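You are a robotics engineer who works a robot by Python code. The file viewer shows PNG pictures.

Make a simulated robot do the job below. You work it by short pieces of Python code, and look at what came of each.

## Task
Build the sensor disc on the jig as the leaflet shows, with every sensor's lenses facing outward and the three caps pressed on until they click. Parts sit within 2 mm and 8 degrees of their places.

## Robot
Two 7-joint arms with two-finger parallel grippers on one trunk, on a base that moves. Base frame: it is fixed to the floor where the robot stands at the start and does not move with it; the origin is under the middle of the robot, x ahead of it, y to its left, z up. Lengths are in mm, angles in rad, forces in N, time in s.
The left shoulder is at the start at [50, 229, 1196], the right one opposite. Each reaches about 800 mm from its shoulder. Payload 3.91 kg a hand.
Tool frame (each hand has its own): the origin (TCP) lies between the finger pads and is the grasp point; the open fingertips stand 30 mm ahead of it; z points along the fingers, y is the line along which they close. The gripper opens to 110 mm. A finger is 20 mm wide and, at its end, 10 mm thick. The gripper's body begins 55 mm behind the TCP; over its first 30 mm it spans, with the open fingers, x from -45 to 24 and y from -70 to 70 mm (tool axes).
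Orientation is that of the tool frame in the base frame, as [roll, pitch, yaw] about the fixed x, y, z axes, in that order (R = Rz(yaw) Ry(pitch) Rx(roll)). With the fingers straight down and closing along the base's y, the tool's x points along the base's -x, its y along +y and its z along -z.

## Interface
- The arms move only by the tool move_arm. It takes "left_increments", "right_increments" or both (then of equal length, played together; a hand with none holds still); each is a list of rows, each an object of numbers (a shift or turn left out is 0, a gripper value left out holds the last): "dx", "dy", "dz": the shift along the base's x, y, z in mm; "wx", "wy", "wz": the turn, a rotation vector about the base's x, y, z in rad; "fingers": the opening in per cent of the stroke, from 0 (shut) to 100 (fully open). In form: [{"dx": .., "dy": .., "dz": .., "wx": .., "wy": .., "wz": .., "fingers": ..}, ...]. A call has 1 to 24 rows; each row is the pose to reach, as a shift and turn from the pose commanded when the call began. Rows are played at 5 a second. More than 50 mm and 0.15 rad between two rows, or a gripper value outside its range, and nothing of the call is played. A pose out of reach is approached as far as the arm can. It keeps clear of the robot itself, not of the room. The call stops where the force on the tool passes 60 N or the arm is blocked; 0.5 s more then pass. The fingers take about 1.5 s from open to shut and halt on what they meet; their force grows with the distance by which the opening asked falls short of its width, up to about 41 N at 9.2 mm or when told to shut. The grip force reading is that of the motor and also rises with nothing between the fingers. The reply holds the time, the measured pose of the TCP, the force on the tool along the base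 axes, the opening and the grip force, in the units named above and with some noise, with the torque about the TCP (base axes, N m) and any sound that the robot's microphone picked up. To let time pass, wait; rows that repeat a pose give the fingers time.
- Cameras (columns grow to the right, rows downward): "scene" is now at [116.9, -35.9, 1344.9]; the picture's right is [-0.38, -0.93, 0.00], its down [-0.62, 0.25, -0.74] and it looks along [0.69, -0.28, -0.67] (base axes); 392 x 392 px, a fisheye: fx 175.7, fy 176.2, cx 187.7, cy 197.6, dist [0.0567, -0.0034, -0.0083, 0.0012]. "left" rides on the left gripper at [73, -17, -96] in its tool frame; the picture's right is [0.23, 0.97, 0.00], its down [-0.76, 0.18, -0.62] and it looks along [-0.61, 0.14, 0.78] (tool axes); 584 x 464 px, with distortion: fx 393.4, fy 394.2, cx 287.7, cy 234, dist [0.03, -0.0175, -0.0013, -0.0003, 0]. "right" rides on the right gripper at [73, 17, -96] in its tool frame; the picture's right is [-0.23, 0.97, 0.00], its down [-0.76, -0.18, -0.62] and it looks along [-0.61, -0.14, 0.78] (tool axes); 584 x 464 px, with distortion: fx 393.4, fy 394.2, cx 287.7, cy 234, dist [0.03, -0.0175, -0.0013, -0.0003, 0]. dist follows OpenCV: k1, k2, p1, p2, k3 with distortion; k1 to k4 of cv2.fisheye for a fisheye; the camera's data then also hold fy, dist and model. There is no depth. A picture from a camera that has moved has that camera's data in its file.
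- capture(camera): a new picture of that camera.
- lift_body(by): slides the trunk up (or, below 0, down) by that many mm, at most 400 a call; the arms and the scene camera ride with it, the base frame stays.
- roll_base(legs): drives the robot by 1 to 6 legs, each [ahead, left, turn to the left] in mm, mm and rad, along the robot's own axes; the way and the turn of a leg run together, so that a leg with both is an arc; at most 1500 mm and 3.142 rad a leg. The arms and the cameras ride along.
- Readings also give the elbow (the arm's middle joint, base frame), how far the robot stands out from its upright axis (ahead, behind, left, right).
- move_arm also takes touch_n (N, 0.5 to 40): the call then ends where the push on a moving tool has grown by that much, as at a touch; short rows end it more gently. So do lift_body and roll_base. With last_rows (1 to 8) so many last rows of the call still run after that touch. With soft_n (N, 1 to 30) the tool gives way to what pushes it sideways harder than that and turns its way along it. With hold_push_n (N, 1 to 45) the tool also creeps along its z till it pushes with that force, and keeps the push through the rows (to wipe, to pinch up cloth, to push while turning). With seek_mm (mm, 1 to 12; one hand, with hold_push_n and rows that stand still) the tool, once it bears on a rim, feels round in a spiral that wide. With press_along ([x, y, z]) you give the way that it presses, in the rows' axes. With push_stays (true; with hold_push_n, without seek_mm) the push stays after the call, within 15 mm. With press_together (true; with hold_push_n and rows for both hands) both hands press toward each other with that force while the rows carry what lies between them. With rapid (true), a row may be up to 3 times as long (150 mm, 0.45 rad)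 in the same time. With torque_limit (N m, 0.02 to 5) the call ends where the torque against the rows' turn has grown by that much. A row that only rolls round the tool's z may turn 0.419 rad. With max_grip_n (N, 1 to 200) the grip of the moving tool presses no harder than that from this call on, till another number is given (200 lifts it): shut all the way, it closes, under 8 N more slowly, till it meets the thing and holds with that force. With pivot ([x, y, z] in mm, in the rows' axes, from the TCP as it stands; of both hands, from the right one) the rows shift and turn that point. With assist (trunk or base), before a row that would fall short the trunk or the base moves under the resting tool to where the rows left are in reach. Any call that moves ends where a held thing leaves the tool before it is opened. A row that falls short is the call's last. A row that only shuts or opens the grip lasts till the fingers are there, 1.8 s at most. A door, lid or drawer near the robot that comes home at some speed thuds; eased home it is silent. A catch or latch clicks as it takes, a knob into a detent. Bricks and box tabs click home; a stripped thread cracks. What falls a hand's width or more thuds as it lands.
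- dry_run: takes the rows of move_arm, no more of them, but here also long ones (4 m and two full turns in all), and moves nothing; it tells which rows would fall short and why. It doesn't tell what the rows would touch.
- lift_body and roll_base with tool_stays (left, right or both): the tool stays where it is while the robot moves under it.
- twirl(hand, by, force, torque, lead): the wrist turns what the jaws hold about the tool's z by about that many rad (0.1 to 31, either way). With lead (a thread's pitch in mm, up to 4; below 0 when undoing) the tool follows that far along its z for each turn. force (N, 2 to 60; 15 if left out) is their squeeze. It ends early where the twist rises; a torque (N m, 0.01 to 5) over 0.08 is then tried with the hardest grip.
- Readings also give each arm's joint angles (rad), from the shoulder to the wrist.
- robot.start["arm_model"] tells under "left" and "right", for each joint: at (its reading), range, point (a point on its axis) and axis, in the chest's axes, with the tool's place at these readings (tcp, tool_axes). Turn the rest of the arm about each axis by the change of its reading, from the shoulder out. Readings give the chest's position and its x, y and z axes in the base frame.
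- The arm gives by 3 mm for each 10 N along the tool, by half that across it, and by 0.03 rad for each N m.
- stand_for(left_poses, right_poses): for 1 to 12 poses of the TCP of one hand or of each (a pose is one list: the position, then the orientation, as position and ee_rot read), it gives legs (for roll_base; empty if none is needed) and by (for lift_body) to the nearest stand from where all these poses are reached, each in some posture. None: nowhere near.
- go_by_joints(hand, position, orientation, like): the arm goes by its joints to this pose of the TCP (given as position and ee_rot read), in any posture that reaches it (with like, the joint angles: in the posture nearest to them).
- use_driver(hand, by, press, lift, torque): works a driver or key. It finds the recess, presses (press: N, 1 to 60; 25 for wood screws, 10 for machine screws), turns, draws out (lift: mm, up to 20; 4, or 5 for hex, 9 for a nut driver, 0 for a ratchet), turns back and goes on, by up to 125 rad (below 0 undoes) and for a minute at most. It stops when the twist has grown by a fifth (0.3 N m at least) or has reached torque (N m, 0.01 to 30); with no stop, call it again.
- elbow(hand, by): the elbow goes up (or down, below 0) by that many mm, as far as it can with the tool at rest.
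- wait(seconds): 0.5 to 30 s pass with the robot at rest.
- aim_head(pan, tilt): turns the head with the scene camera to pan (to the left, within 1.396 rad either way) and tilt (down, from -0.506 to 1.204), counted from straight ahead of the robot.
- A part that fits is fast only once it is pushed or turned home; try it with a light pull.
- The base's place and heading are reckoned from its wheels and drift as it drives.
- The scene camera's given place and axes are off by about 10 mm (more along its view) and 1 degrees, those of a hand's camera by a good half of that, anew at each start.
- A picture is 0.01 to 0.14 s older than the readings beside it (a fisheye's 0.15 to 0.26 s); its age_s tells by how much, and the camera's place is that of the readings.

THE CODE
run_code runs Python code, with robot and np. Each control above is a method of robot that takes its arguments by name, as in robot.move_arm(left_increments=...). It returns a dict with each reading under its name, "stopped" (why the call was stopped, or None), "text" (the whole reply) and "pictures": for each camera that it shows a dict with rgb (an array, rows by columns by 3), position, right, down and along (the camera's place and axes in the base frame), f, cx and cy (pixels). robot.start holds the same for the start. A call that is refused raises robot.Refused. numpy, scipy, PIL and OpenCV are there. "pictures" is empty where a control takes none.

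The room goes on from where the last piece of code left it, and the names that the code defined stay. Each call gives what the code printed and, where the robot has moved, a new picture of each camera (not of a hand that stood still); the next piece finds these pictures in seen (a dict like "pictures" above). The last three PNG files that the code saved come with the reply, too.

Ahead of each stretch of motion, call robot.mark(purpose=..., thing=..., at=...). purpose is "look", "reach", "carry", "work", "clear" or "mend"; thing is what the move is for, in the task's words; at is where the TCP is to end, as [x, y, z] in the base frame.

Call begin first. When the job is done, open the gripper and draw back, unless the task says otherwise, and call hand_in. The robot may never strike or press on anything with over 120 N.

Request:
begin()

```text
The code runs in /workdir/runs/start0.
t: 0.0
left_position: [346.0, -66.1, 1154.3]
left_ee_rot: [-3.141, -0.001, -3.141]
left_contact_force: [-0.2, 0.1, 0.1]
left_torque: [0.04, -0.02, 0.02]
left_grip_width: 110.0
left_grip_force: 0.1
left_joint angles: [2.005, 0.08, -1.541, 1.651, -1.134, 1.597, -1.559]
left_elbow: [331.8, 235.3, 1326.0]
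right_position: [304.0, -426.3, 1157.5]
right_ee_rot: [-3.142, 0.0, 3.141]
right_contact_force: [0.2, -1.0, 0.5]
right_torque: [0.03, -0.03, 0.01]
right_grip_width: 110.1
right_grip_force: 0.1
right_joint angles: [0.771, 1.611, -0.258, 2.035, -1.295, 2.011, -2.637]
right_elbow: [59.3, -538.9, 1214.8]
trunk travel left (down, up): [-416.0, 87.0]
robot x, y, heading: [-1.0, -1.8, -0.001]
stands out: [403.0, 295.0, 295.0, 600.0]
chest position: [-1.1, -0.2, 1194.9]
chest axes: [[1.0, 0.0, 0.0], [0.0, 1.0, 0.0], [0.0, 0.0, 1.0]]
head pan, tilt: [-0.387, 0.737]
at 0 s; pictures: scene, right, left
```

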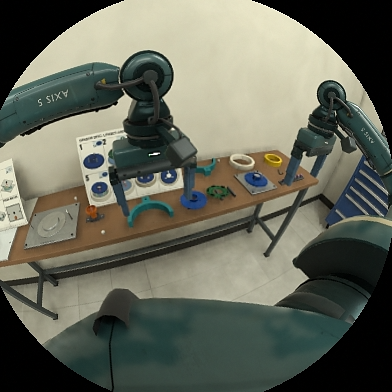

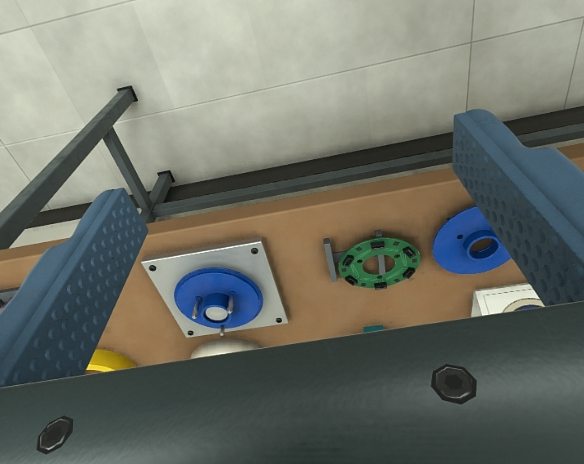

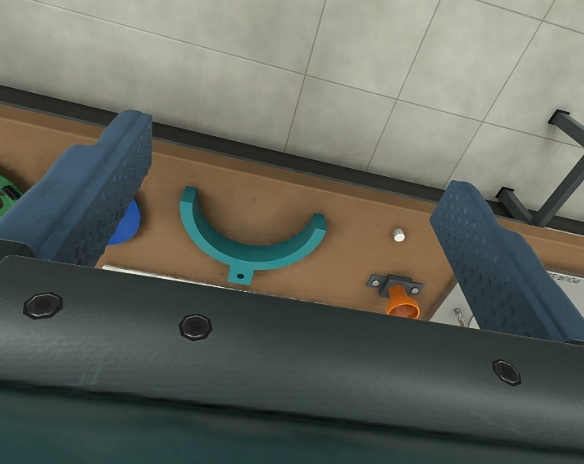

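```python
import cv2, json
from PIL import Image
print(robot.start.keys())
for k,v in robot.start.items():
    if k not in('pictures','text'): print(k,v)
for c,p in robot.start['pictures'].items():
    print(c,{k:v for k,v in p.items() if k!='rgb'})
def sv(rgb,name,s=3,box=None):
    im=Image.fromarray(np.asarray(rgb).astype(np.uint8))
    if box: im=im.crop(box)
    im=im.resize((int(im.width*s),int(im.height*s)),Image.BICUBIC); im.save(name)
sv(robot.start['pictures']['scene']['rgb'],'a.png',5,(0,110,330,300))
print([m for m in dir(robot) if not m.startswith('_')])
```

```text
dict_keys(['stopped', 'text', 't', 'left_position', 'left_ee_rot', 'left_contact_force', 'left_torque', 'left_grip_width', 'left_grip_force', 'left_joint angles', 'left_elbow', 'right_position', 'right_ee_rot', 'right_contact_force', 'right_torque', 'right_grip_width', 'right_grip_force', 'right_joint angles', 'right_elbow', 'trunk travel left (down, up)', 'robot x, y, heading', 'stands out', 'chest position', 'chest axes', 'head pan, tilt', 'pictures', 'arm_model'])
stopped None
t 0.0
left_position [346.0, -66.1, 1154.3]
left_ee_rot [-3.141, -0.001, -3.141]
left_contact_force [-0.2, 0.1, 0.1]
left_torque [0.04, -0.02, 0.02]
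left_grip_width 110.0
left_grip_force 0.1
left_joint angles [2.005, 0.08, -1.541, 1.651, -1.134, 1.597, -1.559]
left_elbow [331.8, 235.3, 1326.0]
right_position [304.0, -426.3, 1157.5]
right_ee_rot [-3.142, 0.0, 3.141]
right_contact_force [0.2, -1.0, 0.5]
right_torque [0.03, -0.03, 0.01]
right_grip_width 110.1
right_grip_force 0.1
right_joint angles [0.771, 1.611, -0.258, 2.035, -1.295, 2.011, -2.637]
right_elbow [59.3, -538.9, 1214.8]
trunk travel left (down, up) [-416.0, 87.0]
robot x, y, heading [-1.0, -1.8, -0.001]
stands out [403.0, 295.0, 295.0, 600.0]
chest position [-1.1, -0.2, 1194.9]
chest axes [[1.0, 0.0, 0.0], [0.0, 1.0, 0.0], [0.0, 0.0, 1.0]]
head pan, tilt [-0.387, 0.737]
arm_model {'left': {'at': [2.00486, 0.08116, -1.5413, 1.65056, -1.13446, 1.59767, -1.55893], 'range': [[-1.15192, 2.96706], [-0.40143, 2.56563], [-2.56563, 2.56563], [0.03491, 2.51327], [-2.86234, 2.86234], [-2.00713, 2.00713], [-3.00197, 3.00197]], 'point': [[50.0, 164.6, 0.0], [50.0, 229.0, 0.0], [134.1, 236.5, 39.0], [331.6, 234.2, 131.1], [348.6, 138.3, 142.2], [346.3, -65.7, 147.8], [346.4, -65.7, 92.8]], 'axis': [[0.0, -1.0, 0.0], [-0.4205, 0.0, 0.9073], [-0.9043, -0.081, -0.4191], [0.4225, -0.0294, -0.9059], [0.0111, 0.9996, -0.0273], [0.9999, -0.0111, 0.0001], [-0.0001, 0.0004, 1.0]], 'slides': [False, False, False, False, False, False, False], 'tcp': [346.4, -65.7, -42.2], 'tool_axes': [[-1.0, -0.0007, -0.0001], [-0.0007, 1.0, -0.0004], [0.0001, -0.0004, -1.0]]}, 'right': {'at': [0.77109, 1.61164, -0.25866, 2.0347, -1.29591, 2.00992, -2.63667], 'range': [[-1.15192, 2.96706], [-0.40143, 2.56563], [-2.56563, 2.56563], [0.03491, 2.51327], [-2.86234, 2.86234], [-2.00713, 2.00713], [-3.00197, 3.00197]], 'point': [[50.0, -164.6, 0.0], [50.0, -229.0, 0.0], [47.4, -321.9, 2.7], [58.6, -539.0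, 18.9], [141.9, -514.9, 64.6], [303.5, -425.6, 151.4], [303.5, -425.6, 96.4]], 'axis': [[0.0, -1.0, 0.0], [-0.7171, 0.0, -0.697], [-0.0284, -0.9992, 0.0293], [-0.4897, 0.0394, 0.871], [0.7921, 0.4377, 0.4255], [-0.4837, 0.8752, 0.0001], [0.0002, 0.0003, -1.0]], 'slides': [False, False, False, False, False, False, False], 'tcp': [303.6, -425.6, -38.6], 'tool_axes': [[-1.0, 0.0001, -0.0002], [0.0001, 1.0, 0.0003], [0.0002, 0.0003, -1.0]]}}
scene {'position': array([ 116.9,  -35.9, 1344.9]), 'right': array([-0.3786, -0.9255,  0.    ]), 'down': array([-0.622 ,  0.2545, -0.7405]), 'along': array([ 0.6853, -0.2804, -0.6721]), 'f': 175.7, 'cx': 187.7, 'cy': 197.6, 'fy': 176.2, 'dist': array([ 0.0567, -0.0034, -0.0083,  0.0012]), 'model': 'fisheye', 'age_s': 0.255}
right {'position': array([ 230.1, -409.6, 1252.8]), 'right': array([0.2262, 0.9741, 0.0013]), 'down': array([ 0.7605, -0.1774,  0.6246]), 'along': array([ 0.6087, -0.1402, -0.7809]), 'f': 393.4, 'cx': 287.7, 'cy': 234.0, 'fy': 394.2, 'dist': array([ 0.03  , -0.0175, -0.0013, -0.0003,  0.    ]), 'model': 'radial', 'age_s': 0.03}
left {'position': array([ 272.8,  -82.2, 1249.9]), 'right': array([-0.2279,  0.9737, -0.001 ]), 'down': array([0.7605, 0.1786, 0.6243]), 'along': array([ 0.608 ,  0.1415, -0.7813]), 'f': 393.4, 'cx': 287.7, 'cy': 234.0, 'fy': 394.2, 'dist': array([ 0.03  , -0.0175, -0.0013, -0.0003,  0.    ]), 'model': 'radial', 'age_s': 0.032}
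['Refused', 'start']
at 0 s; pictures: a.png
```

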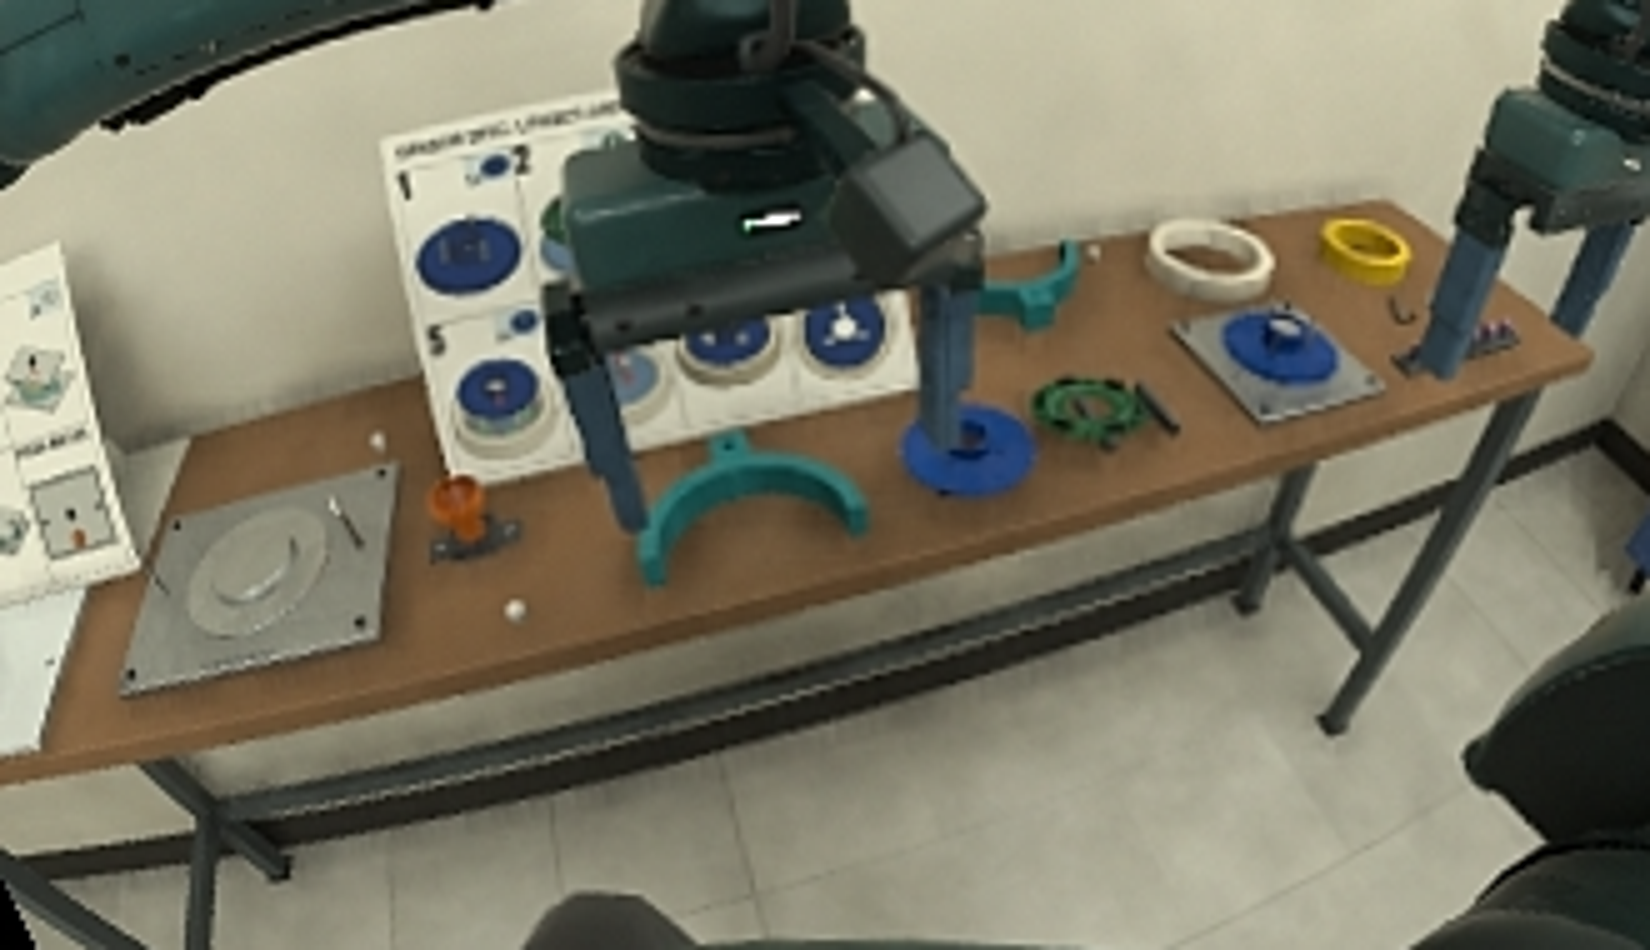

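```python
from scipy.spatial.transform import Rotation as Rot
np.set_printoptions(precision=2,suppress=True,linewidth=160)
def K(p): return np.array([[p['f'],0,p['cx']],[0,p['fy'],p['cy']],[0,0,1.]])
def RC(p): return np.array([p['right'],p['down'],p['along']]).T
def ray(p,uv):
    uv=np.array(uv,float).reshape(-1,1,2)
    if p['model']=='fisheye': n=cv2.fisheye.undistortPoints(uv,K(p),np.array(p['dist'],float))
    else: n=cv2.undistortPoints(uv,K(p),np.array(p['dist'],float))
    n=n.reshape(-1,2); d=np.c_[n,np.ones(len(n))]@RC(p).T
    d/=np.linalg.norm(d,axis=1)[:,None]
    return d if len(d)>1 else d[0]
def proj(p,X):
    X=np.array(X,float).reshape(-1,3); c=(X-p['position'])@RC(p)
    if p['model']=='fisheye': uv,_=cv2.fisheye.projectPoints(c.reshape(-1,1,3),np.zeros(3),np.zeros(3),K(p),np.array(p['dist'],float))
    else:
        x=c[:,0]/c[:,2];y=c[:,1]/c[:,2];k1,k2,p1,p2,k3=p['dist'];r2=x*x+y*y
        r2c=np.minimum(r2,1.5)
        g=1+k1*r2c+k2*r2c**2
        uv=np.c_[(x*g+2*p1*x*y+p2*(r2+2*x*x))*p['f']+p['cx'],(y*g+p1*(r2+2*y*y)+2*p2*x*y)*p['fy']+p['cy']]
        uv[c[:,2]<=0]=-1e4
    uv=uv.reshape(-1,2); return uv if len(uv)>1 else uv[0]
def onz(p,uv,z):
    d=ray(p,uv); o=np.array(p['position'])
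    if d.ndim==1: return o+d*(z-o[2])/d[2]
    return o+d*((z-o[2])/d[:,2])[:,None]
def tri(obs):
    A=np.zeros((3,3));b=np.zeros(3)
    for p,uv in obs:
        d=ray(p,uv);M=np.eye(3)-np.outer(d,d);A+=M;b+=M@p['position']
    X=np.linalg.solve(A,b)
    return X,[round(float(np.linalg.norm(np.cross(X-p['position'],ray(p,uv)))),2) for p,uv in obs]
P0=robot.start['pictures']
S,R_,L_=P0['scene'],P0['right'],P0['left']
f=lambda x,y:(x/5,110+y/5)
print('cap',tri([(S,f(515,608)),(L_,(399,235))]))
print('teal hole',tri([(S,f(728,443)),(L_,(240,276))]))
print('green',tri([(S,f(1088,408)),(R_,(379,264))]))
print('jig scr',tri([(S,f(1266,409)),(R_,(254,251))]),tri([(S,f(1370,383)),(R_,(152,267))]),tri([(S,f(1188,329)),(R_,(278,320))]))
sv(np.rot90(R_['rgb'],2),'a.png',2.5)
sv(np.rot90(L_['rgb'],2),'b.png',2.5)
```

```text
cap (array([505.93,  95.95, 917.25]), [0.4, 0.4])
teal hole (array([568.18, -65.83, 952.83]), [2.15, 2.15])
green (array([ 602.66, -371.87,  864.12]), [6.17, 6.17])
jig scr (array([ 549.52, -530.57,  855.19]), [6.65, 6.65]) (array([ 562.12, -688.97,  832.32]), [8.4, 8.4]) (array([ 675.43, -528.28,  865.46]), [10.7, 10.7])
at 0 s; pictures: a.png, b.png
```

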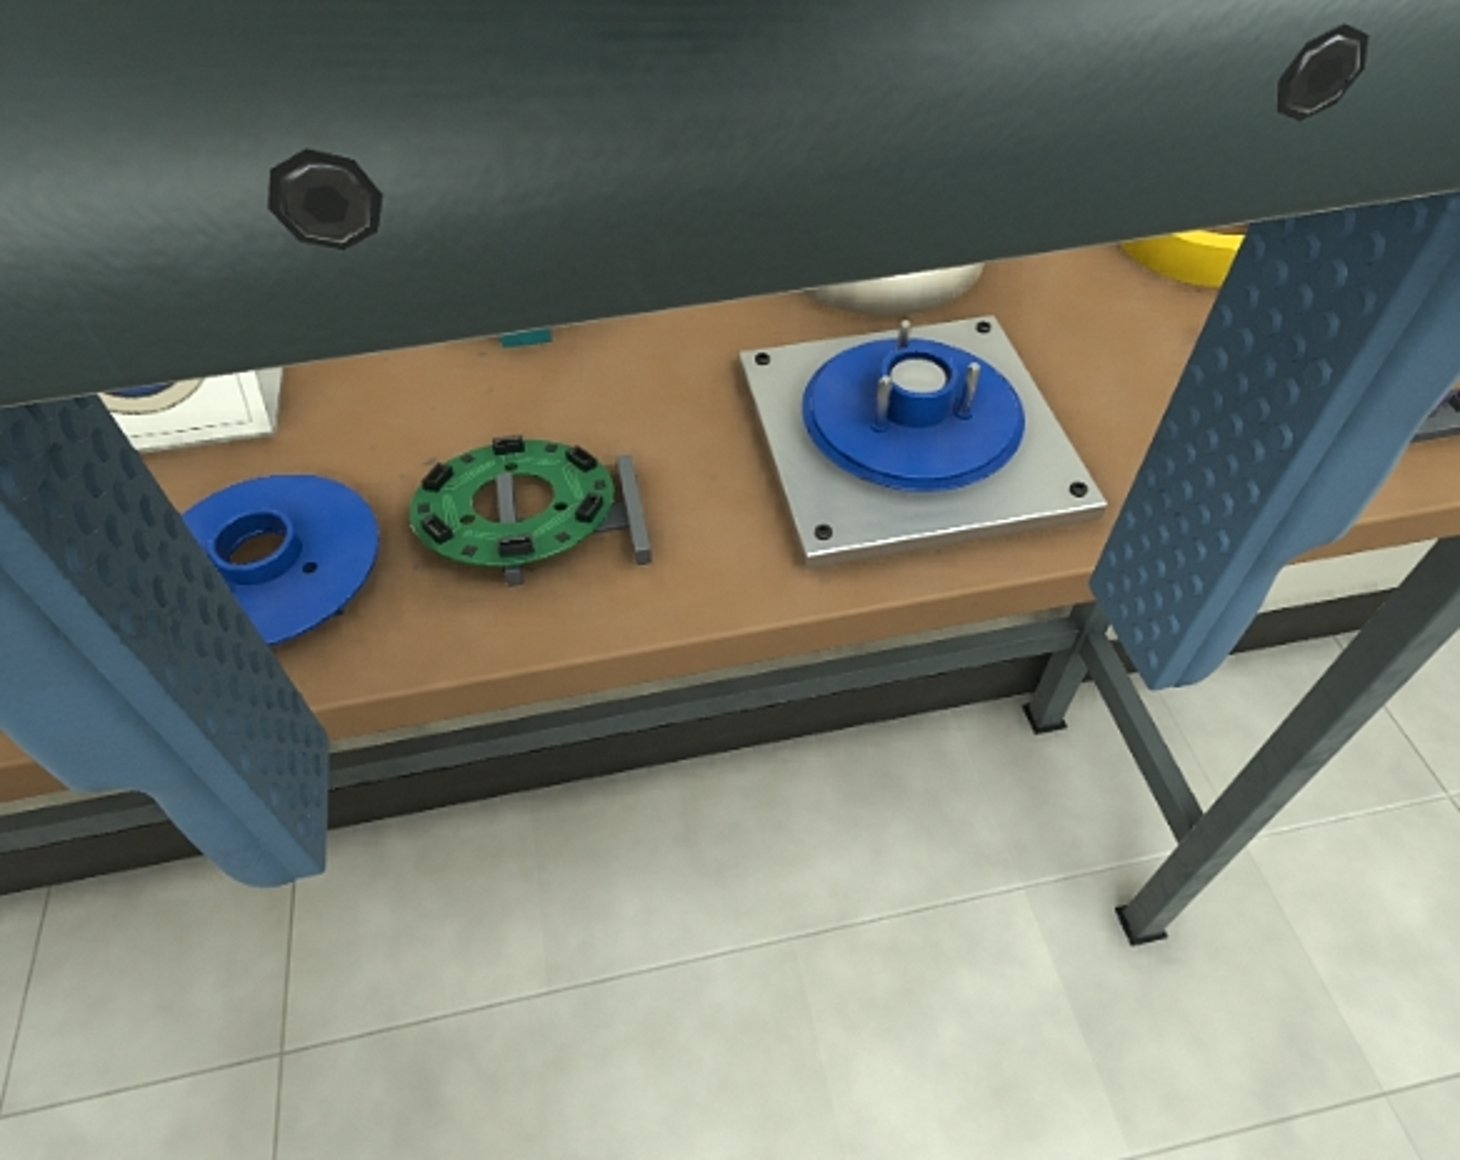

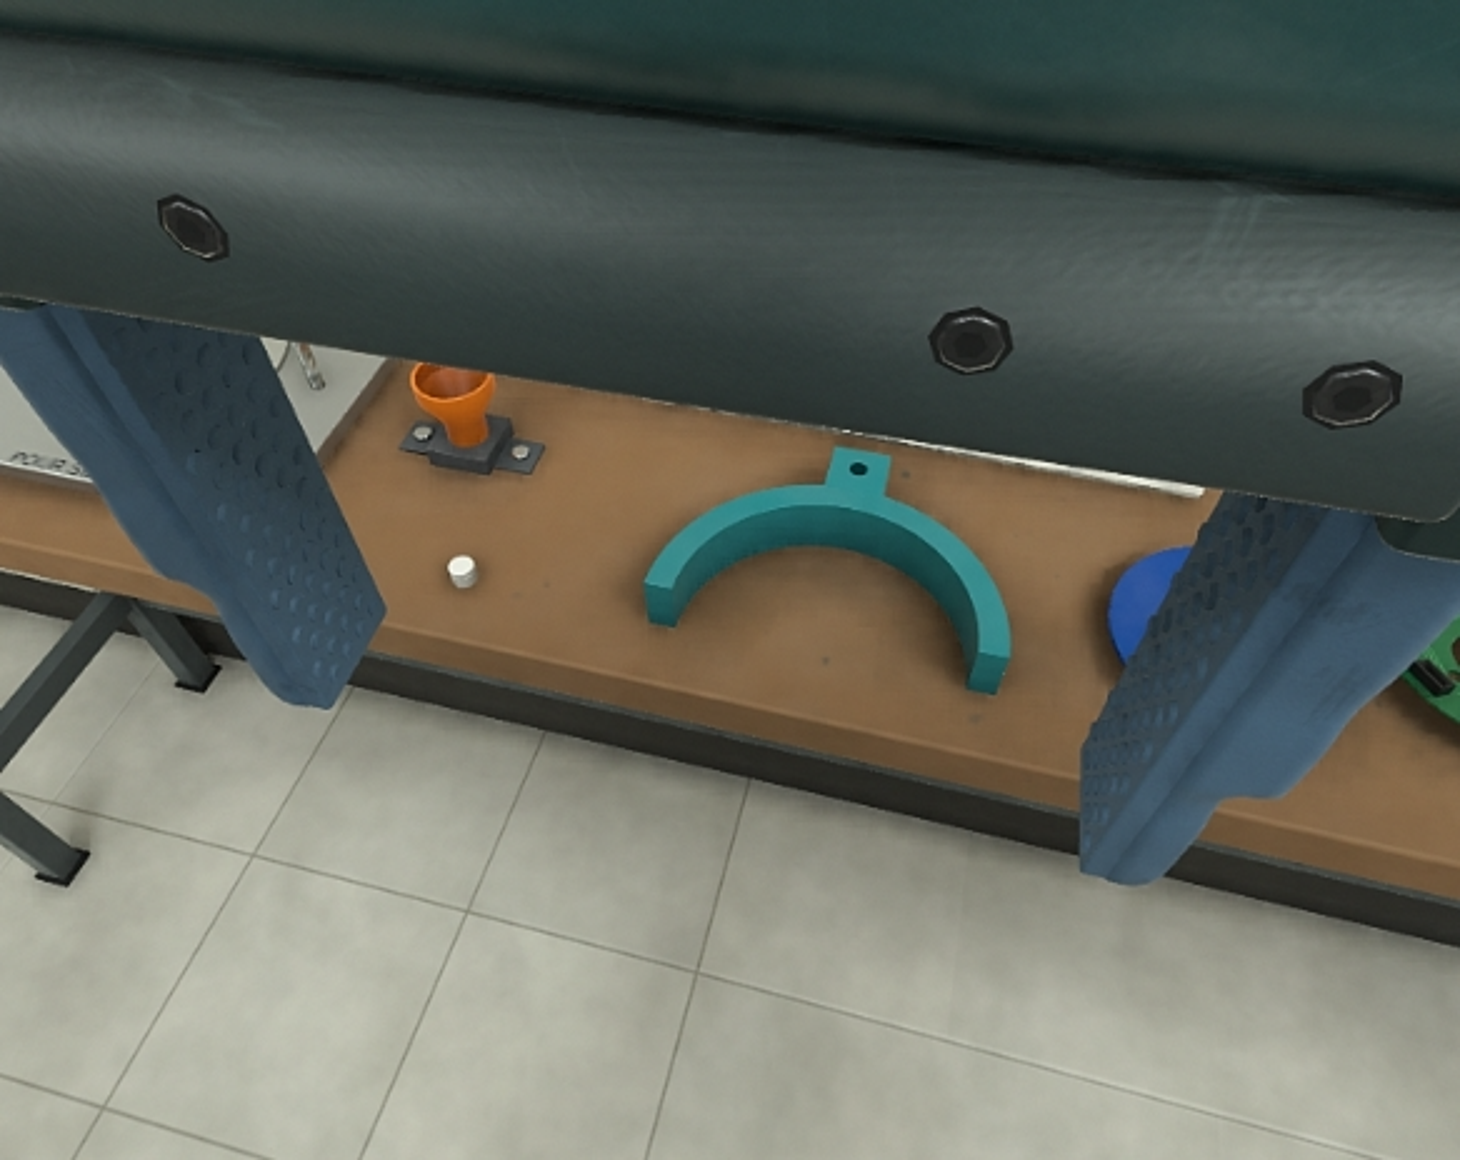

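```python
for z in (870,890,910):
    print(z,'leaf bl',onz(S,f(458,488),z),'br',onz(S,f(918,392),z),'R br',onz(R_,(583-272/2.5,463-435/2.5),z),'L',onz(L_,(583-1200/2.5,463-495/2.5),z))
    print('  blue left edge L',onz(L_,(583-1107/2.5,463-615/2.5),z+10),'green left L',onz(L_,(583-1410/2.5,463-680/2.5),z+10),'green left R',onz(R_,(583-412/2.5,463-525/2.5),z+10))
    print('  socket L',onz(L_,(583-1435/2.5,463-675/2.5),z+10),'R',onz(R_,(583-436/2.5,463-527/2.5),z+10))
z=900
for n,uv in dict(cap1=(515,608),cap2=(378,440),cap3=(1093,252),white=(1210,260),yellow=(1365,250),hex=(1400,312),sens=(1460,352),jig=(1280,350),green=(1088,408),blue=(968,450),corner=(1590,352),corner2=(1385,203)).items(): print(n,onz(S,f(*uv),z))
print(ray(S,f(383,140)),ray(S,f(615,93)))
ims=[robot.capture(camera='scene')['pictures']['scene']['rgb'].astype(float) for i in range(4)]
sv(np.mean(ims,0),'a.png',10,(190,135,330,215))
```

```text
870 leaf bl [694.33 155.02 870.  ] br [ 661.71 -239.9   870.  ] R br [ 683.39 -247.06  870.  ] L [ 674.6  -237.35  870.  ]
  blue left edge L [ 575.34 -187.38  880.  ] green left L [ 569.7  -315.86  880.  ] green left R [ 587.91 -323.4   880.  ]
  socket L [ 575.01 -326.94  880.  ] R [ 583.82 -335.07  880.  ]
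890 leaf bl [670.01 146.98 890.  ] br [ 638.77 -231.31  890.  ] R br [ 659.7  -255.55  890.  ] L [ 653.44 -229.18  890.  ]
  blue left edge L [ 558.99 -181.69  900.  ] green left L [ 553.65 -303.23  900.  ] green left R [ 568.72 -328.02  900.  ]
  socket L [ 558.67 -313.71  900.  ] R [ 564.84 -339.07  900.  ]
910 leaf bl [645.69 138.94 910.  ] br [ 615.83 -222.72  910.  ] R br [ 636.02 -264.05  910.  ] L [ 632.29 -221.01  910.  ]
  blue left edge L [ 542.63 -176.    920.  ] green left L [ 537.6  -290.59  920.  ] green left R [ 549.52 -332.65  920.  ]
  socket L [ 542.33 -300.48  920.  ] R [ 545.86 -343.07  920.  ]
cap1 [522.09 101.56 900.  ]
cap2 [748.44 220.02 900.  ]
cap3 [ 769.32 -471.35  900.  ]
white [ 714.87 -579.49  900.  ]
yellow [ 676.75 -771.2   900.  ]
hex [ 568.84 -715.78  900.  ]
sens [ 494.88 -727.8   900.  ]
jig [ 563.   -547.43  900.  ]
green [ 558.37 -344.09  900.  ]
blue [ 550.01 -236.78  900.  ]
corner [ 438.23 -891.74  900.  ]
corner2 [ 759.32 -891.48  900.  ]
[ 0.93  0.23 -0.29] [ 0.95 -0.02 -0.31]
at 0 s; pictures: a.png
```

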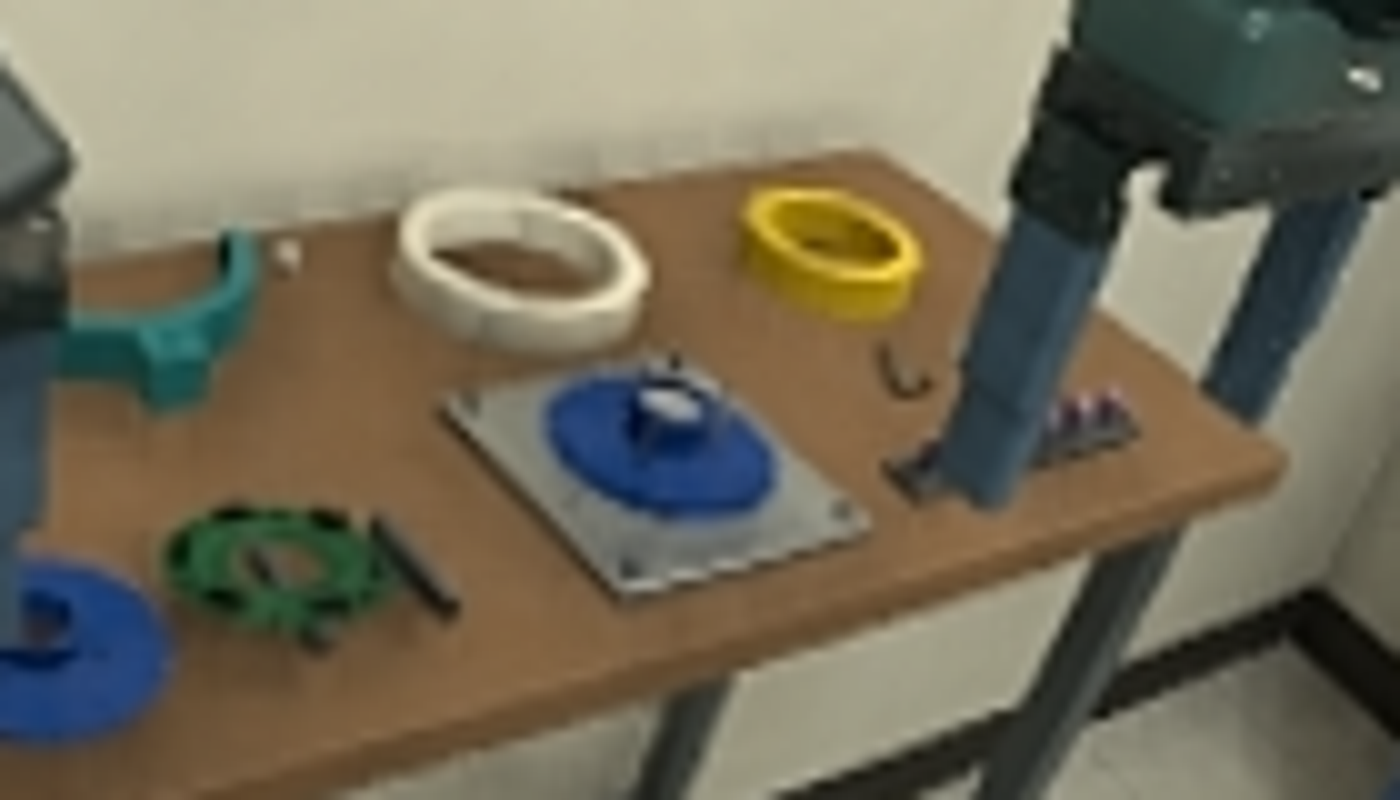

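```python
RD=np.diag([-1.,1,-1])
def Rx(a): return Rot.from_rotvec([np.radians(a),0,0]).as_matrix()
def Ry(a): return Rot.from_rotvec([0,np.radians(a),0]).as_matrix()
def Rz(a): return Rot.from_rotvec([0,0,np.radians(a)]).as_matrix()
def e2R(e): return Rot.from_euler('xyz',e).as_matrix()
def R2e(R): return Rot.from_matrix(R).as_euler('xyz')
def rv(R): return Rot.from_matrix(R).as_rotvec()
def vr(v): return Rot.from_rotvec(v).as_matrix()
last=robot.start
def meas(h,r=None):
    r=r or last
    return np.array(r[h+'_position'],float),e2R(r[h+'_ee_rot'])
CM={}
for h in('left','right'):
    p,R=meas(h);c=P0[h]
    CM[h]=(R.T@(c['position']-p),R.T@RC(c)); print(CM[h])
def vcam(h,p,R):
    c=dict(P0[h]);c['position']=np.array(p)+R@CM[h][0];M=R@CM[h][1];c['right'],c['down'],c['along']=M.T;return c
cmd={h:[meas(h)[0],RD.copy(),100.] for h in('left','right')}
def plan(h,wps,v=180,w=0.6,blend=0.5,nmin=2):
    # wps: list of (pos,R,fingers); returns absolute rows, eased, with rounded corners
    P=[cmd[h][0]];Rs=[cmd[h][1]];F=[cmd[h][2]]
    for wp in wps:
        wp=list(wp)+[None]*(3-len(wp))
        P.append(np.array(wp[0],float) if wp[0] is not None else P[-1]);Rs.append(wp[1] if wp[1] is not None else Rs[-1]);F.append(wp[2] if wp[2] is not None else F[-1])
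    T=[0]
    for i in range(1,len(P)):
        T.append(T[-1]+max(np.linalg.norm(P[i]-P[i-1])/v,np.linalg.norm(rv(Rs[i]@Rs[i-1].T))/w,1e-3))
    T=np.array(T);n=max(nmin,int(np.ceil(T[-1]/0.2+1.0)))
    wts=np.ones(n)
    if n>=3: wts[0]=wts[-1]=0.5
    ts=np.cumsum(wts)/wts.sum()*T[-1]
    def at(t):
        t=min(max(t,0),T[-1]);i=min(max(np.searchsorted(T,t),1),len(T)-1);a=(t-T[i-1])/(T[i]-T[i-1])
        return P[i-1]+a*(P[i]-P[i-1]),vr(a*rv(Rs[i]@Rs[i-1].T))@Rs[i-1],F[i-1]+a*(F[i]-F[i-1])
    out=[]
    for t in ts:
        p,R,fg=at(t);d=min(0.2*blend,t,T[-1]-t)
        if d>1e-6: p=np.mean([at(t+k*d)[0] for k in(-1,-.5,0,.5,1)],0)
        i=min(max(np.searchsorted(T,t-1e-9),1),len(T)-1)
        out.append((p,R,F[i]))
    return out
def torows(h,ab):
    p0,R0,f0=cmd[h];rows=[];fl=f0
    for p,R,fg in ab:
        d=p-p0;w=rv(R@R0.T)
        r=dict(dx=float(d[0]),dy=float(d[1]),dz=float(d[2]),wx=float(w[0]),wy=float(w[1]),wz=float(w[2]))
        if fg!=fl: r['fingers']=float(fg);fl=fg
        rows.append(r)
    return rows
def show(r,hs=('left','right')):
    for h in hs: print(h,'t',r['t'],'p',r[h+'_position'],'e',r[h+'_ee_rot'],'F',r[h+'_contact_force'],'T',r[h+'_torque'],'w',r[h+'_grip_width'],'g',r[h+'_grip_force'])
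    if r['stopped']: print('STOP',r['stopped'])
    known=set(robot.start.keys())
    for k in r:
        if k not in known: print(' ',k,':',r[k])
LOG=[]
def play(plans,quiet=False,**kw):
    global last
    n=max(len(a) for a in plans.values())
    plans={h:a+[a[-1]]*(n-len(a)) for h,a in plans.items()}
    nc=int(np.ceil(n/24));m=int(np.ceil(n/nc))
    for s in range(0,n,m):
        r=robot.move_arm(**{h+'_increments':torows(h,a[s:s+m]) for h,a in plans.items()},**kw);last=r;LOG.append(r)
        for h,a in plans.items():
            e=a[s:s+m][-1];cmd[h]=[e[0].copy(),e[1].copy(),e[2]]
        if r['stopped'] or any(k in kw for k in('hold_push_n','soft_n')):
            for h in plans: cmd[h][0],cmd[h][1]=meas(h,r)
            break
    if not quiet: show(r,plans.keys())
    return r
def go(h,wps,v=180,w=0.6,blend=0.5,nmin=2,**kw): return play({h:plan(h,wps,v,w,blend,nmin)},**kw)
def dry(h,wps):
    ab=[];p,R,fg=cmd[h]
    for wp in wps:
        p=np.array(wp[0],float) if wp[0] is not None else p;R=wp[1] if len(wp)>1 and wp[1] is not None else R;ab.append((p,R,fg))
    r=robot.dry_run(**{h+'_increments':torows(h,ab)});print(r['text'])
leaf=np.array([[700,158,860],[690,-245,860],[830,-245,1120],[840,158,1120]])
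def prev(h,p,R,polys):
    c=vcam(h,p,R);im=P0[h]['rgb'].copy()
    for q in polys: cv2.polylines(im,[proj(c,q).astype(np.int32)],True,(255,0,0),2)
    return np.rot90(im,2)
sv(np.hstack([prev('left',[420,-50,1130],Rz(-8)@Ry(-48)@RD,[leaf]),prev('left',[500,-50,1120],Ry(-48)@Rz(-13)@RD,[leaf])]),'a.png',1.3)
dry('left',[([500,-50,1120],Ry(-48)@Rz(-13)@RD)])
```

```text
(array([ 73.31, -16.11, -95.52]), array([[ 0.23, -0.76, -0.61],
       [ 0.97,  0.18,  0.14],
       [ 0.  , -0.63,  0.78]]))
(array([ 73.91,  16.7 , -95.29]), array([[-0.23, -0.76, -0.61],
       [ 0.97, -0.18, -0.14],
       [-0.  , -0.62,  0.78]]))
every row is in reach
at 0 s; pictures: scene, a.png
```

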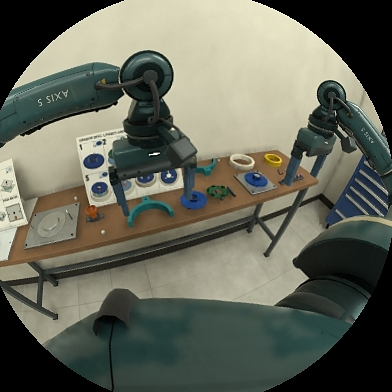

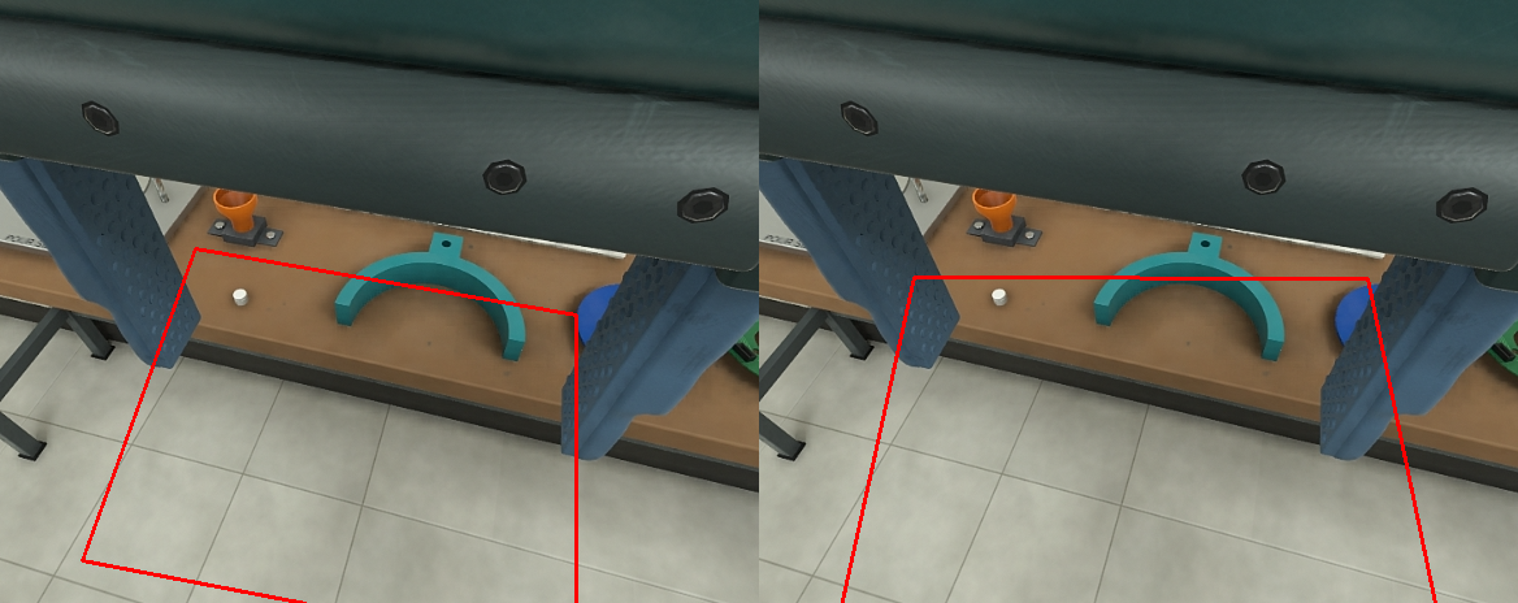

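```python
robot.mark(purpose='look',thing='leaflet',at=[460,-50,1135])
r=go('left',[([460,-50,1135],Rz(-7)@Ry(-41)@RD)])
PICS={}
def cap(c,n=3,name=None):
    ps=[robot.capture(camera=c) for i in range(n)]
    p=dict(ps[-1]['pictures'][c]);p['rgb']=np.mean([q['pictures'][c]['rgb'] for q in ps],0)
    for k in('position','right','down','along'): p[k]=np.mean([q['pictures'][c][k] for q in ps],0)
    p['cam']=c
    if name: PICS[name]=p
    return p
p=cap('left',5,'leaf1');sv(np.rot90(p['rgb'],2),'a.png',3.5,(80,150,520,464))
print(robot.capture(camera='left')['text'])
```

```text
left t 2.0 p [459.0, -49.4, 1135.3] e [3.139, 0.715, 3.02] F [0.9, 0.5, -0.2] T [0.0, -0.04, 0.01] w 110.0 g 0.0
  left joints allow a turn about the tool's z of : [1.571, -4.887]
taken
at 2 s; pictures: scene, left, a.png
```

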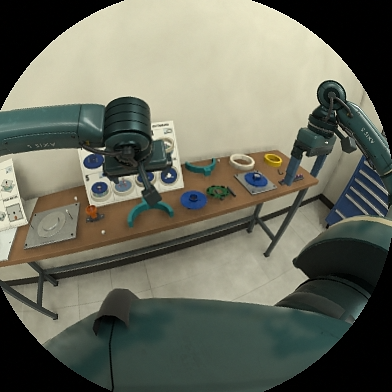

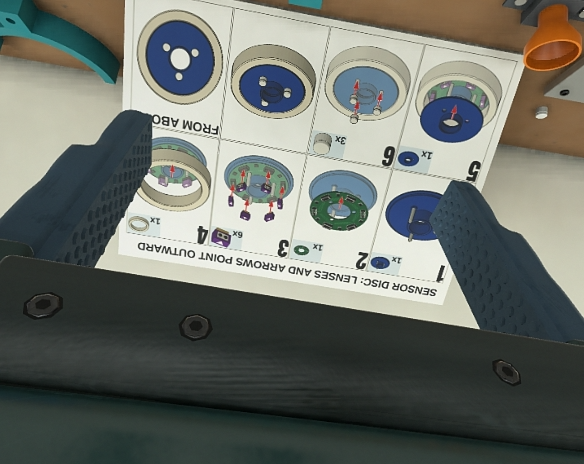

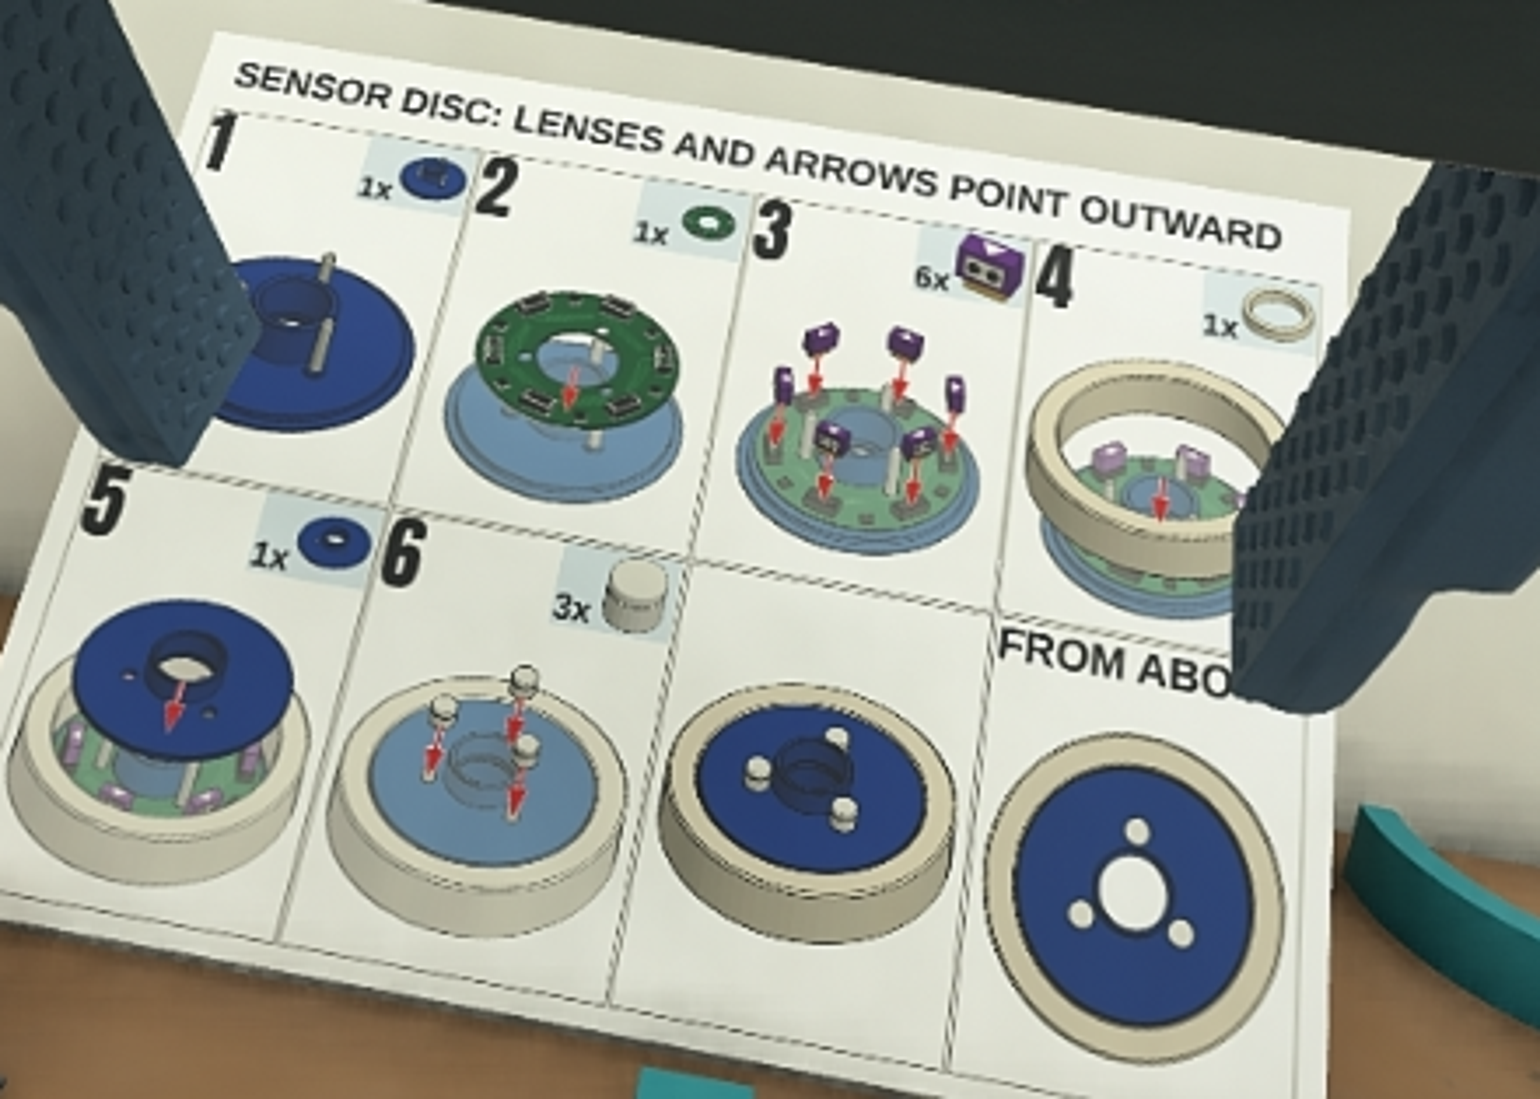

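```python
p=PICS['leaf1'];im=np.rot90(p['rgb'],2)
sv(im,'a.png',7,(200,190,450,335))
sv(im,'b.png',6,(0,290,290,464))
print(tri([(p,(583-(80+640/3.5),463-(150+1070/3.5))),(L_,(583-833/2.5,463-449/2.5))]))
print(tri([(p,(583-(80+753/3.5),463-(150+1086/3.5))),(L_,(583-890/2.5,463-456/2.5))]))
print(tri([(p,(553,54)),(L_,(583-454/2.5,463-381/2.5))]))
s=cap('scene',4,'s1');sv(s['rgb'],'c.png',8,(120,135,330,235))
```

```text
(array([617.28, -48.17, 917.1 ]), [1.11, 1.11])
(array([630.86, -75.29, 905.84]), [1.34, 1.34])
(array([595.44, 129.69, 942.48]), [1.6, 1.6])
at 2 s; pictures: a.png, b.png, c.png
```

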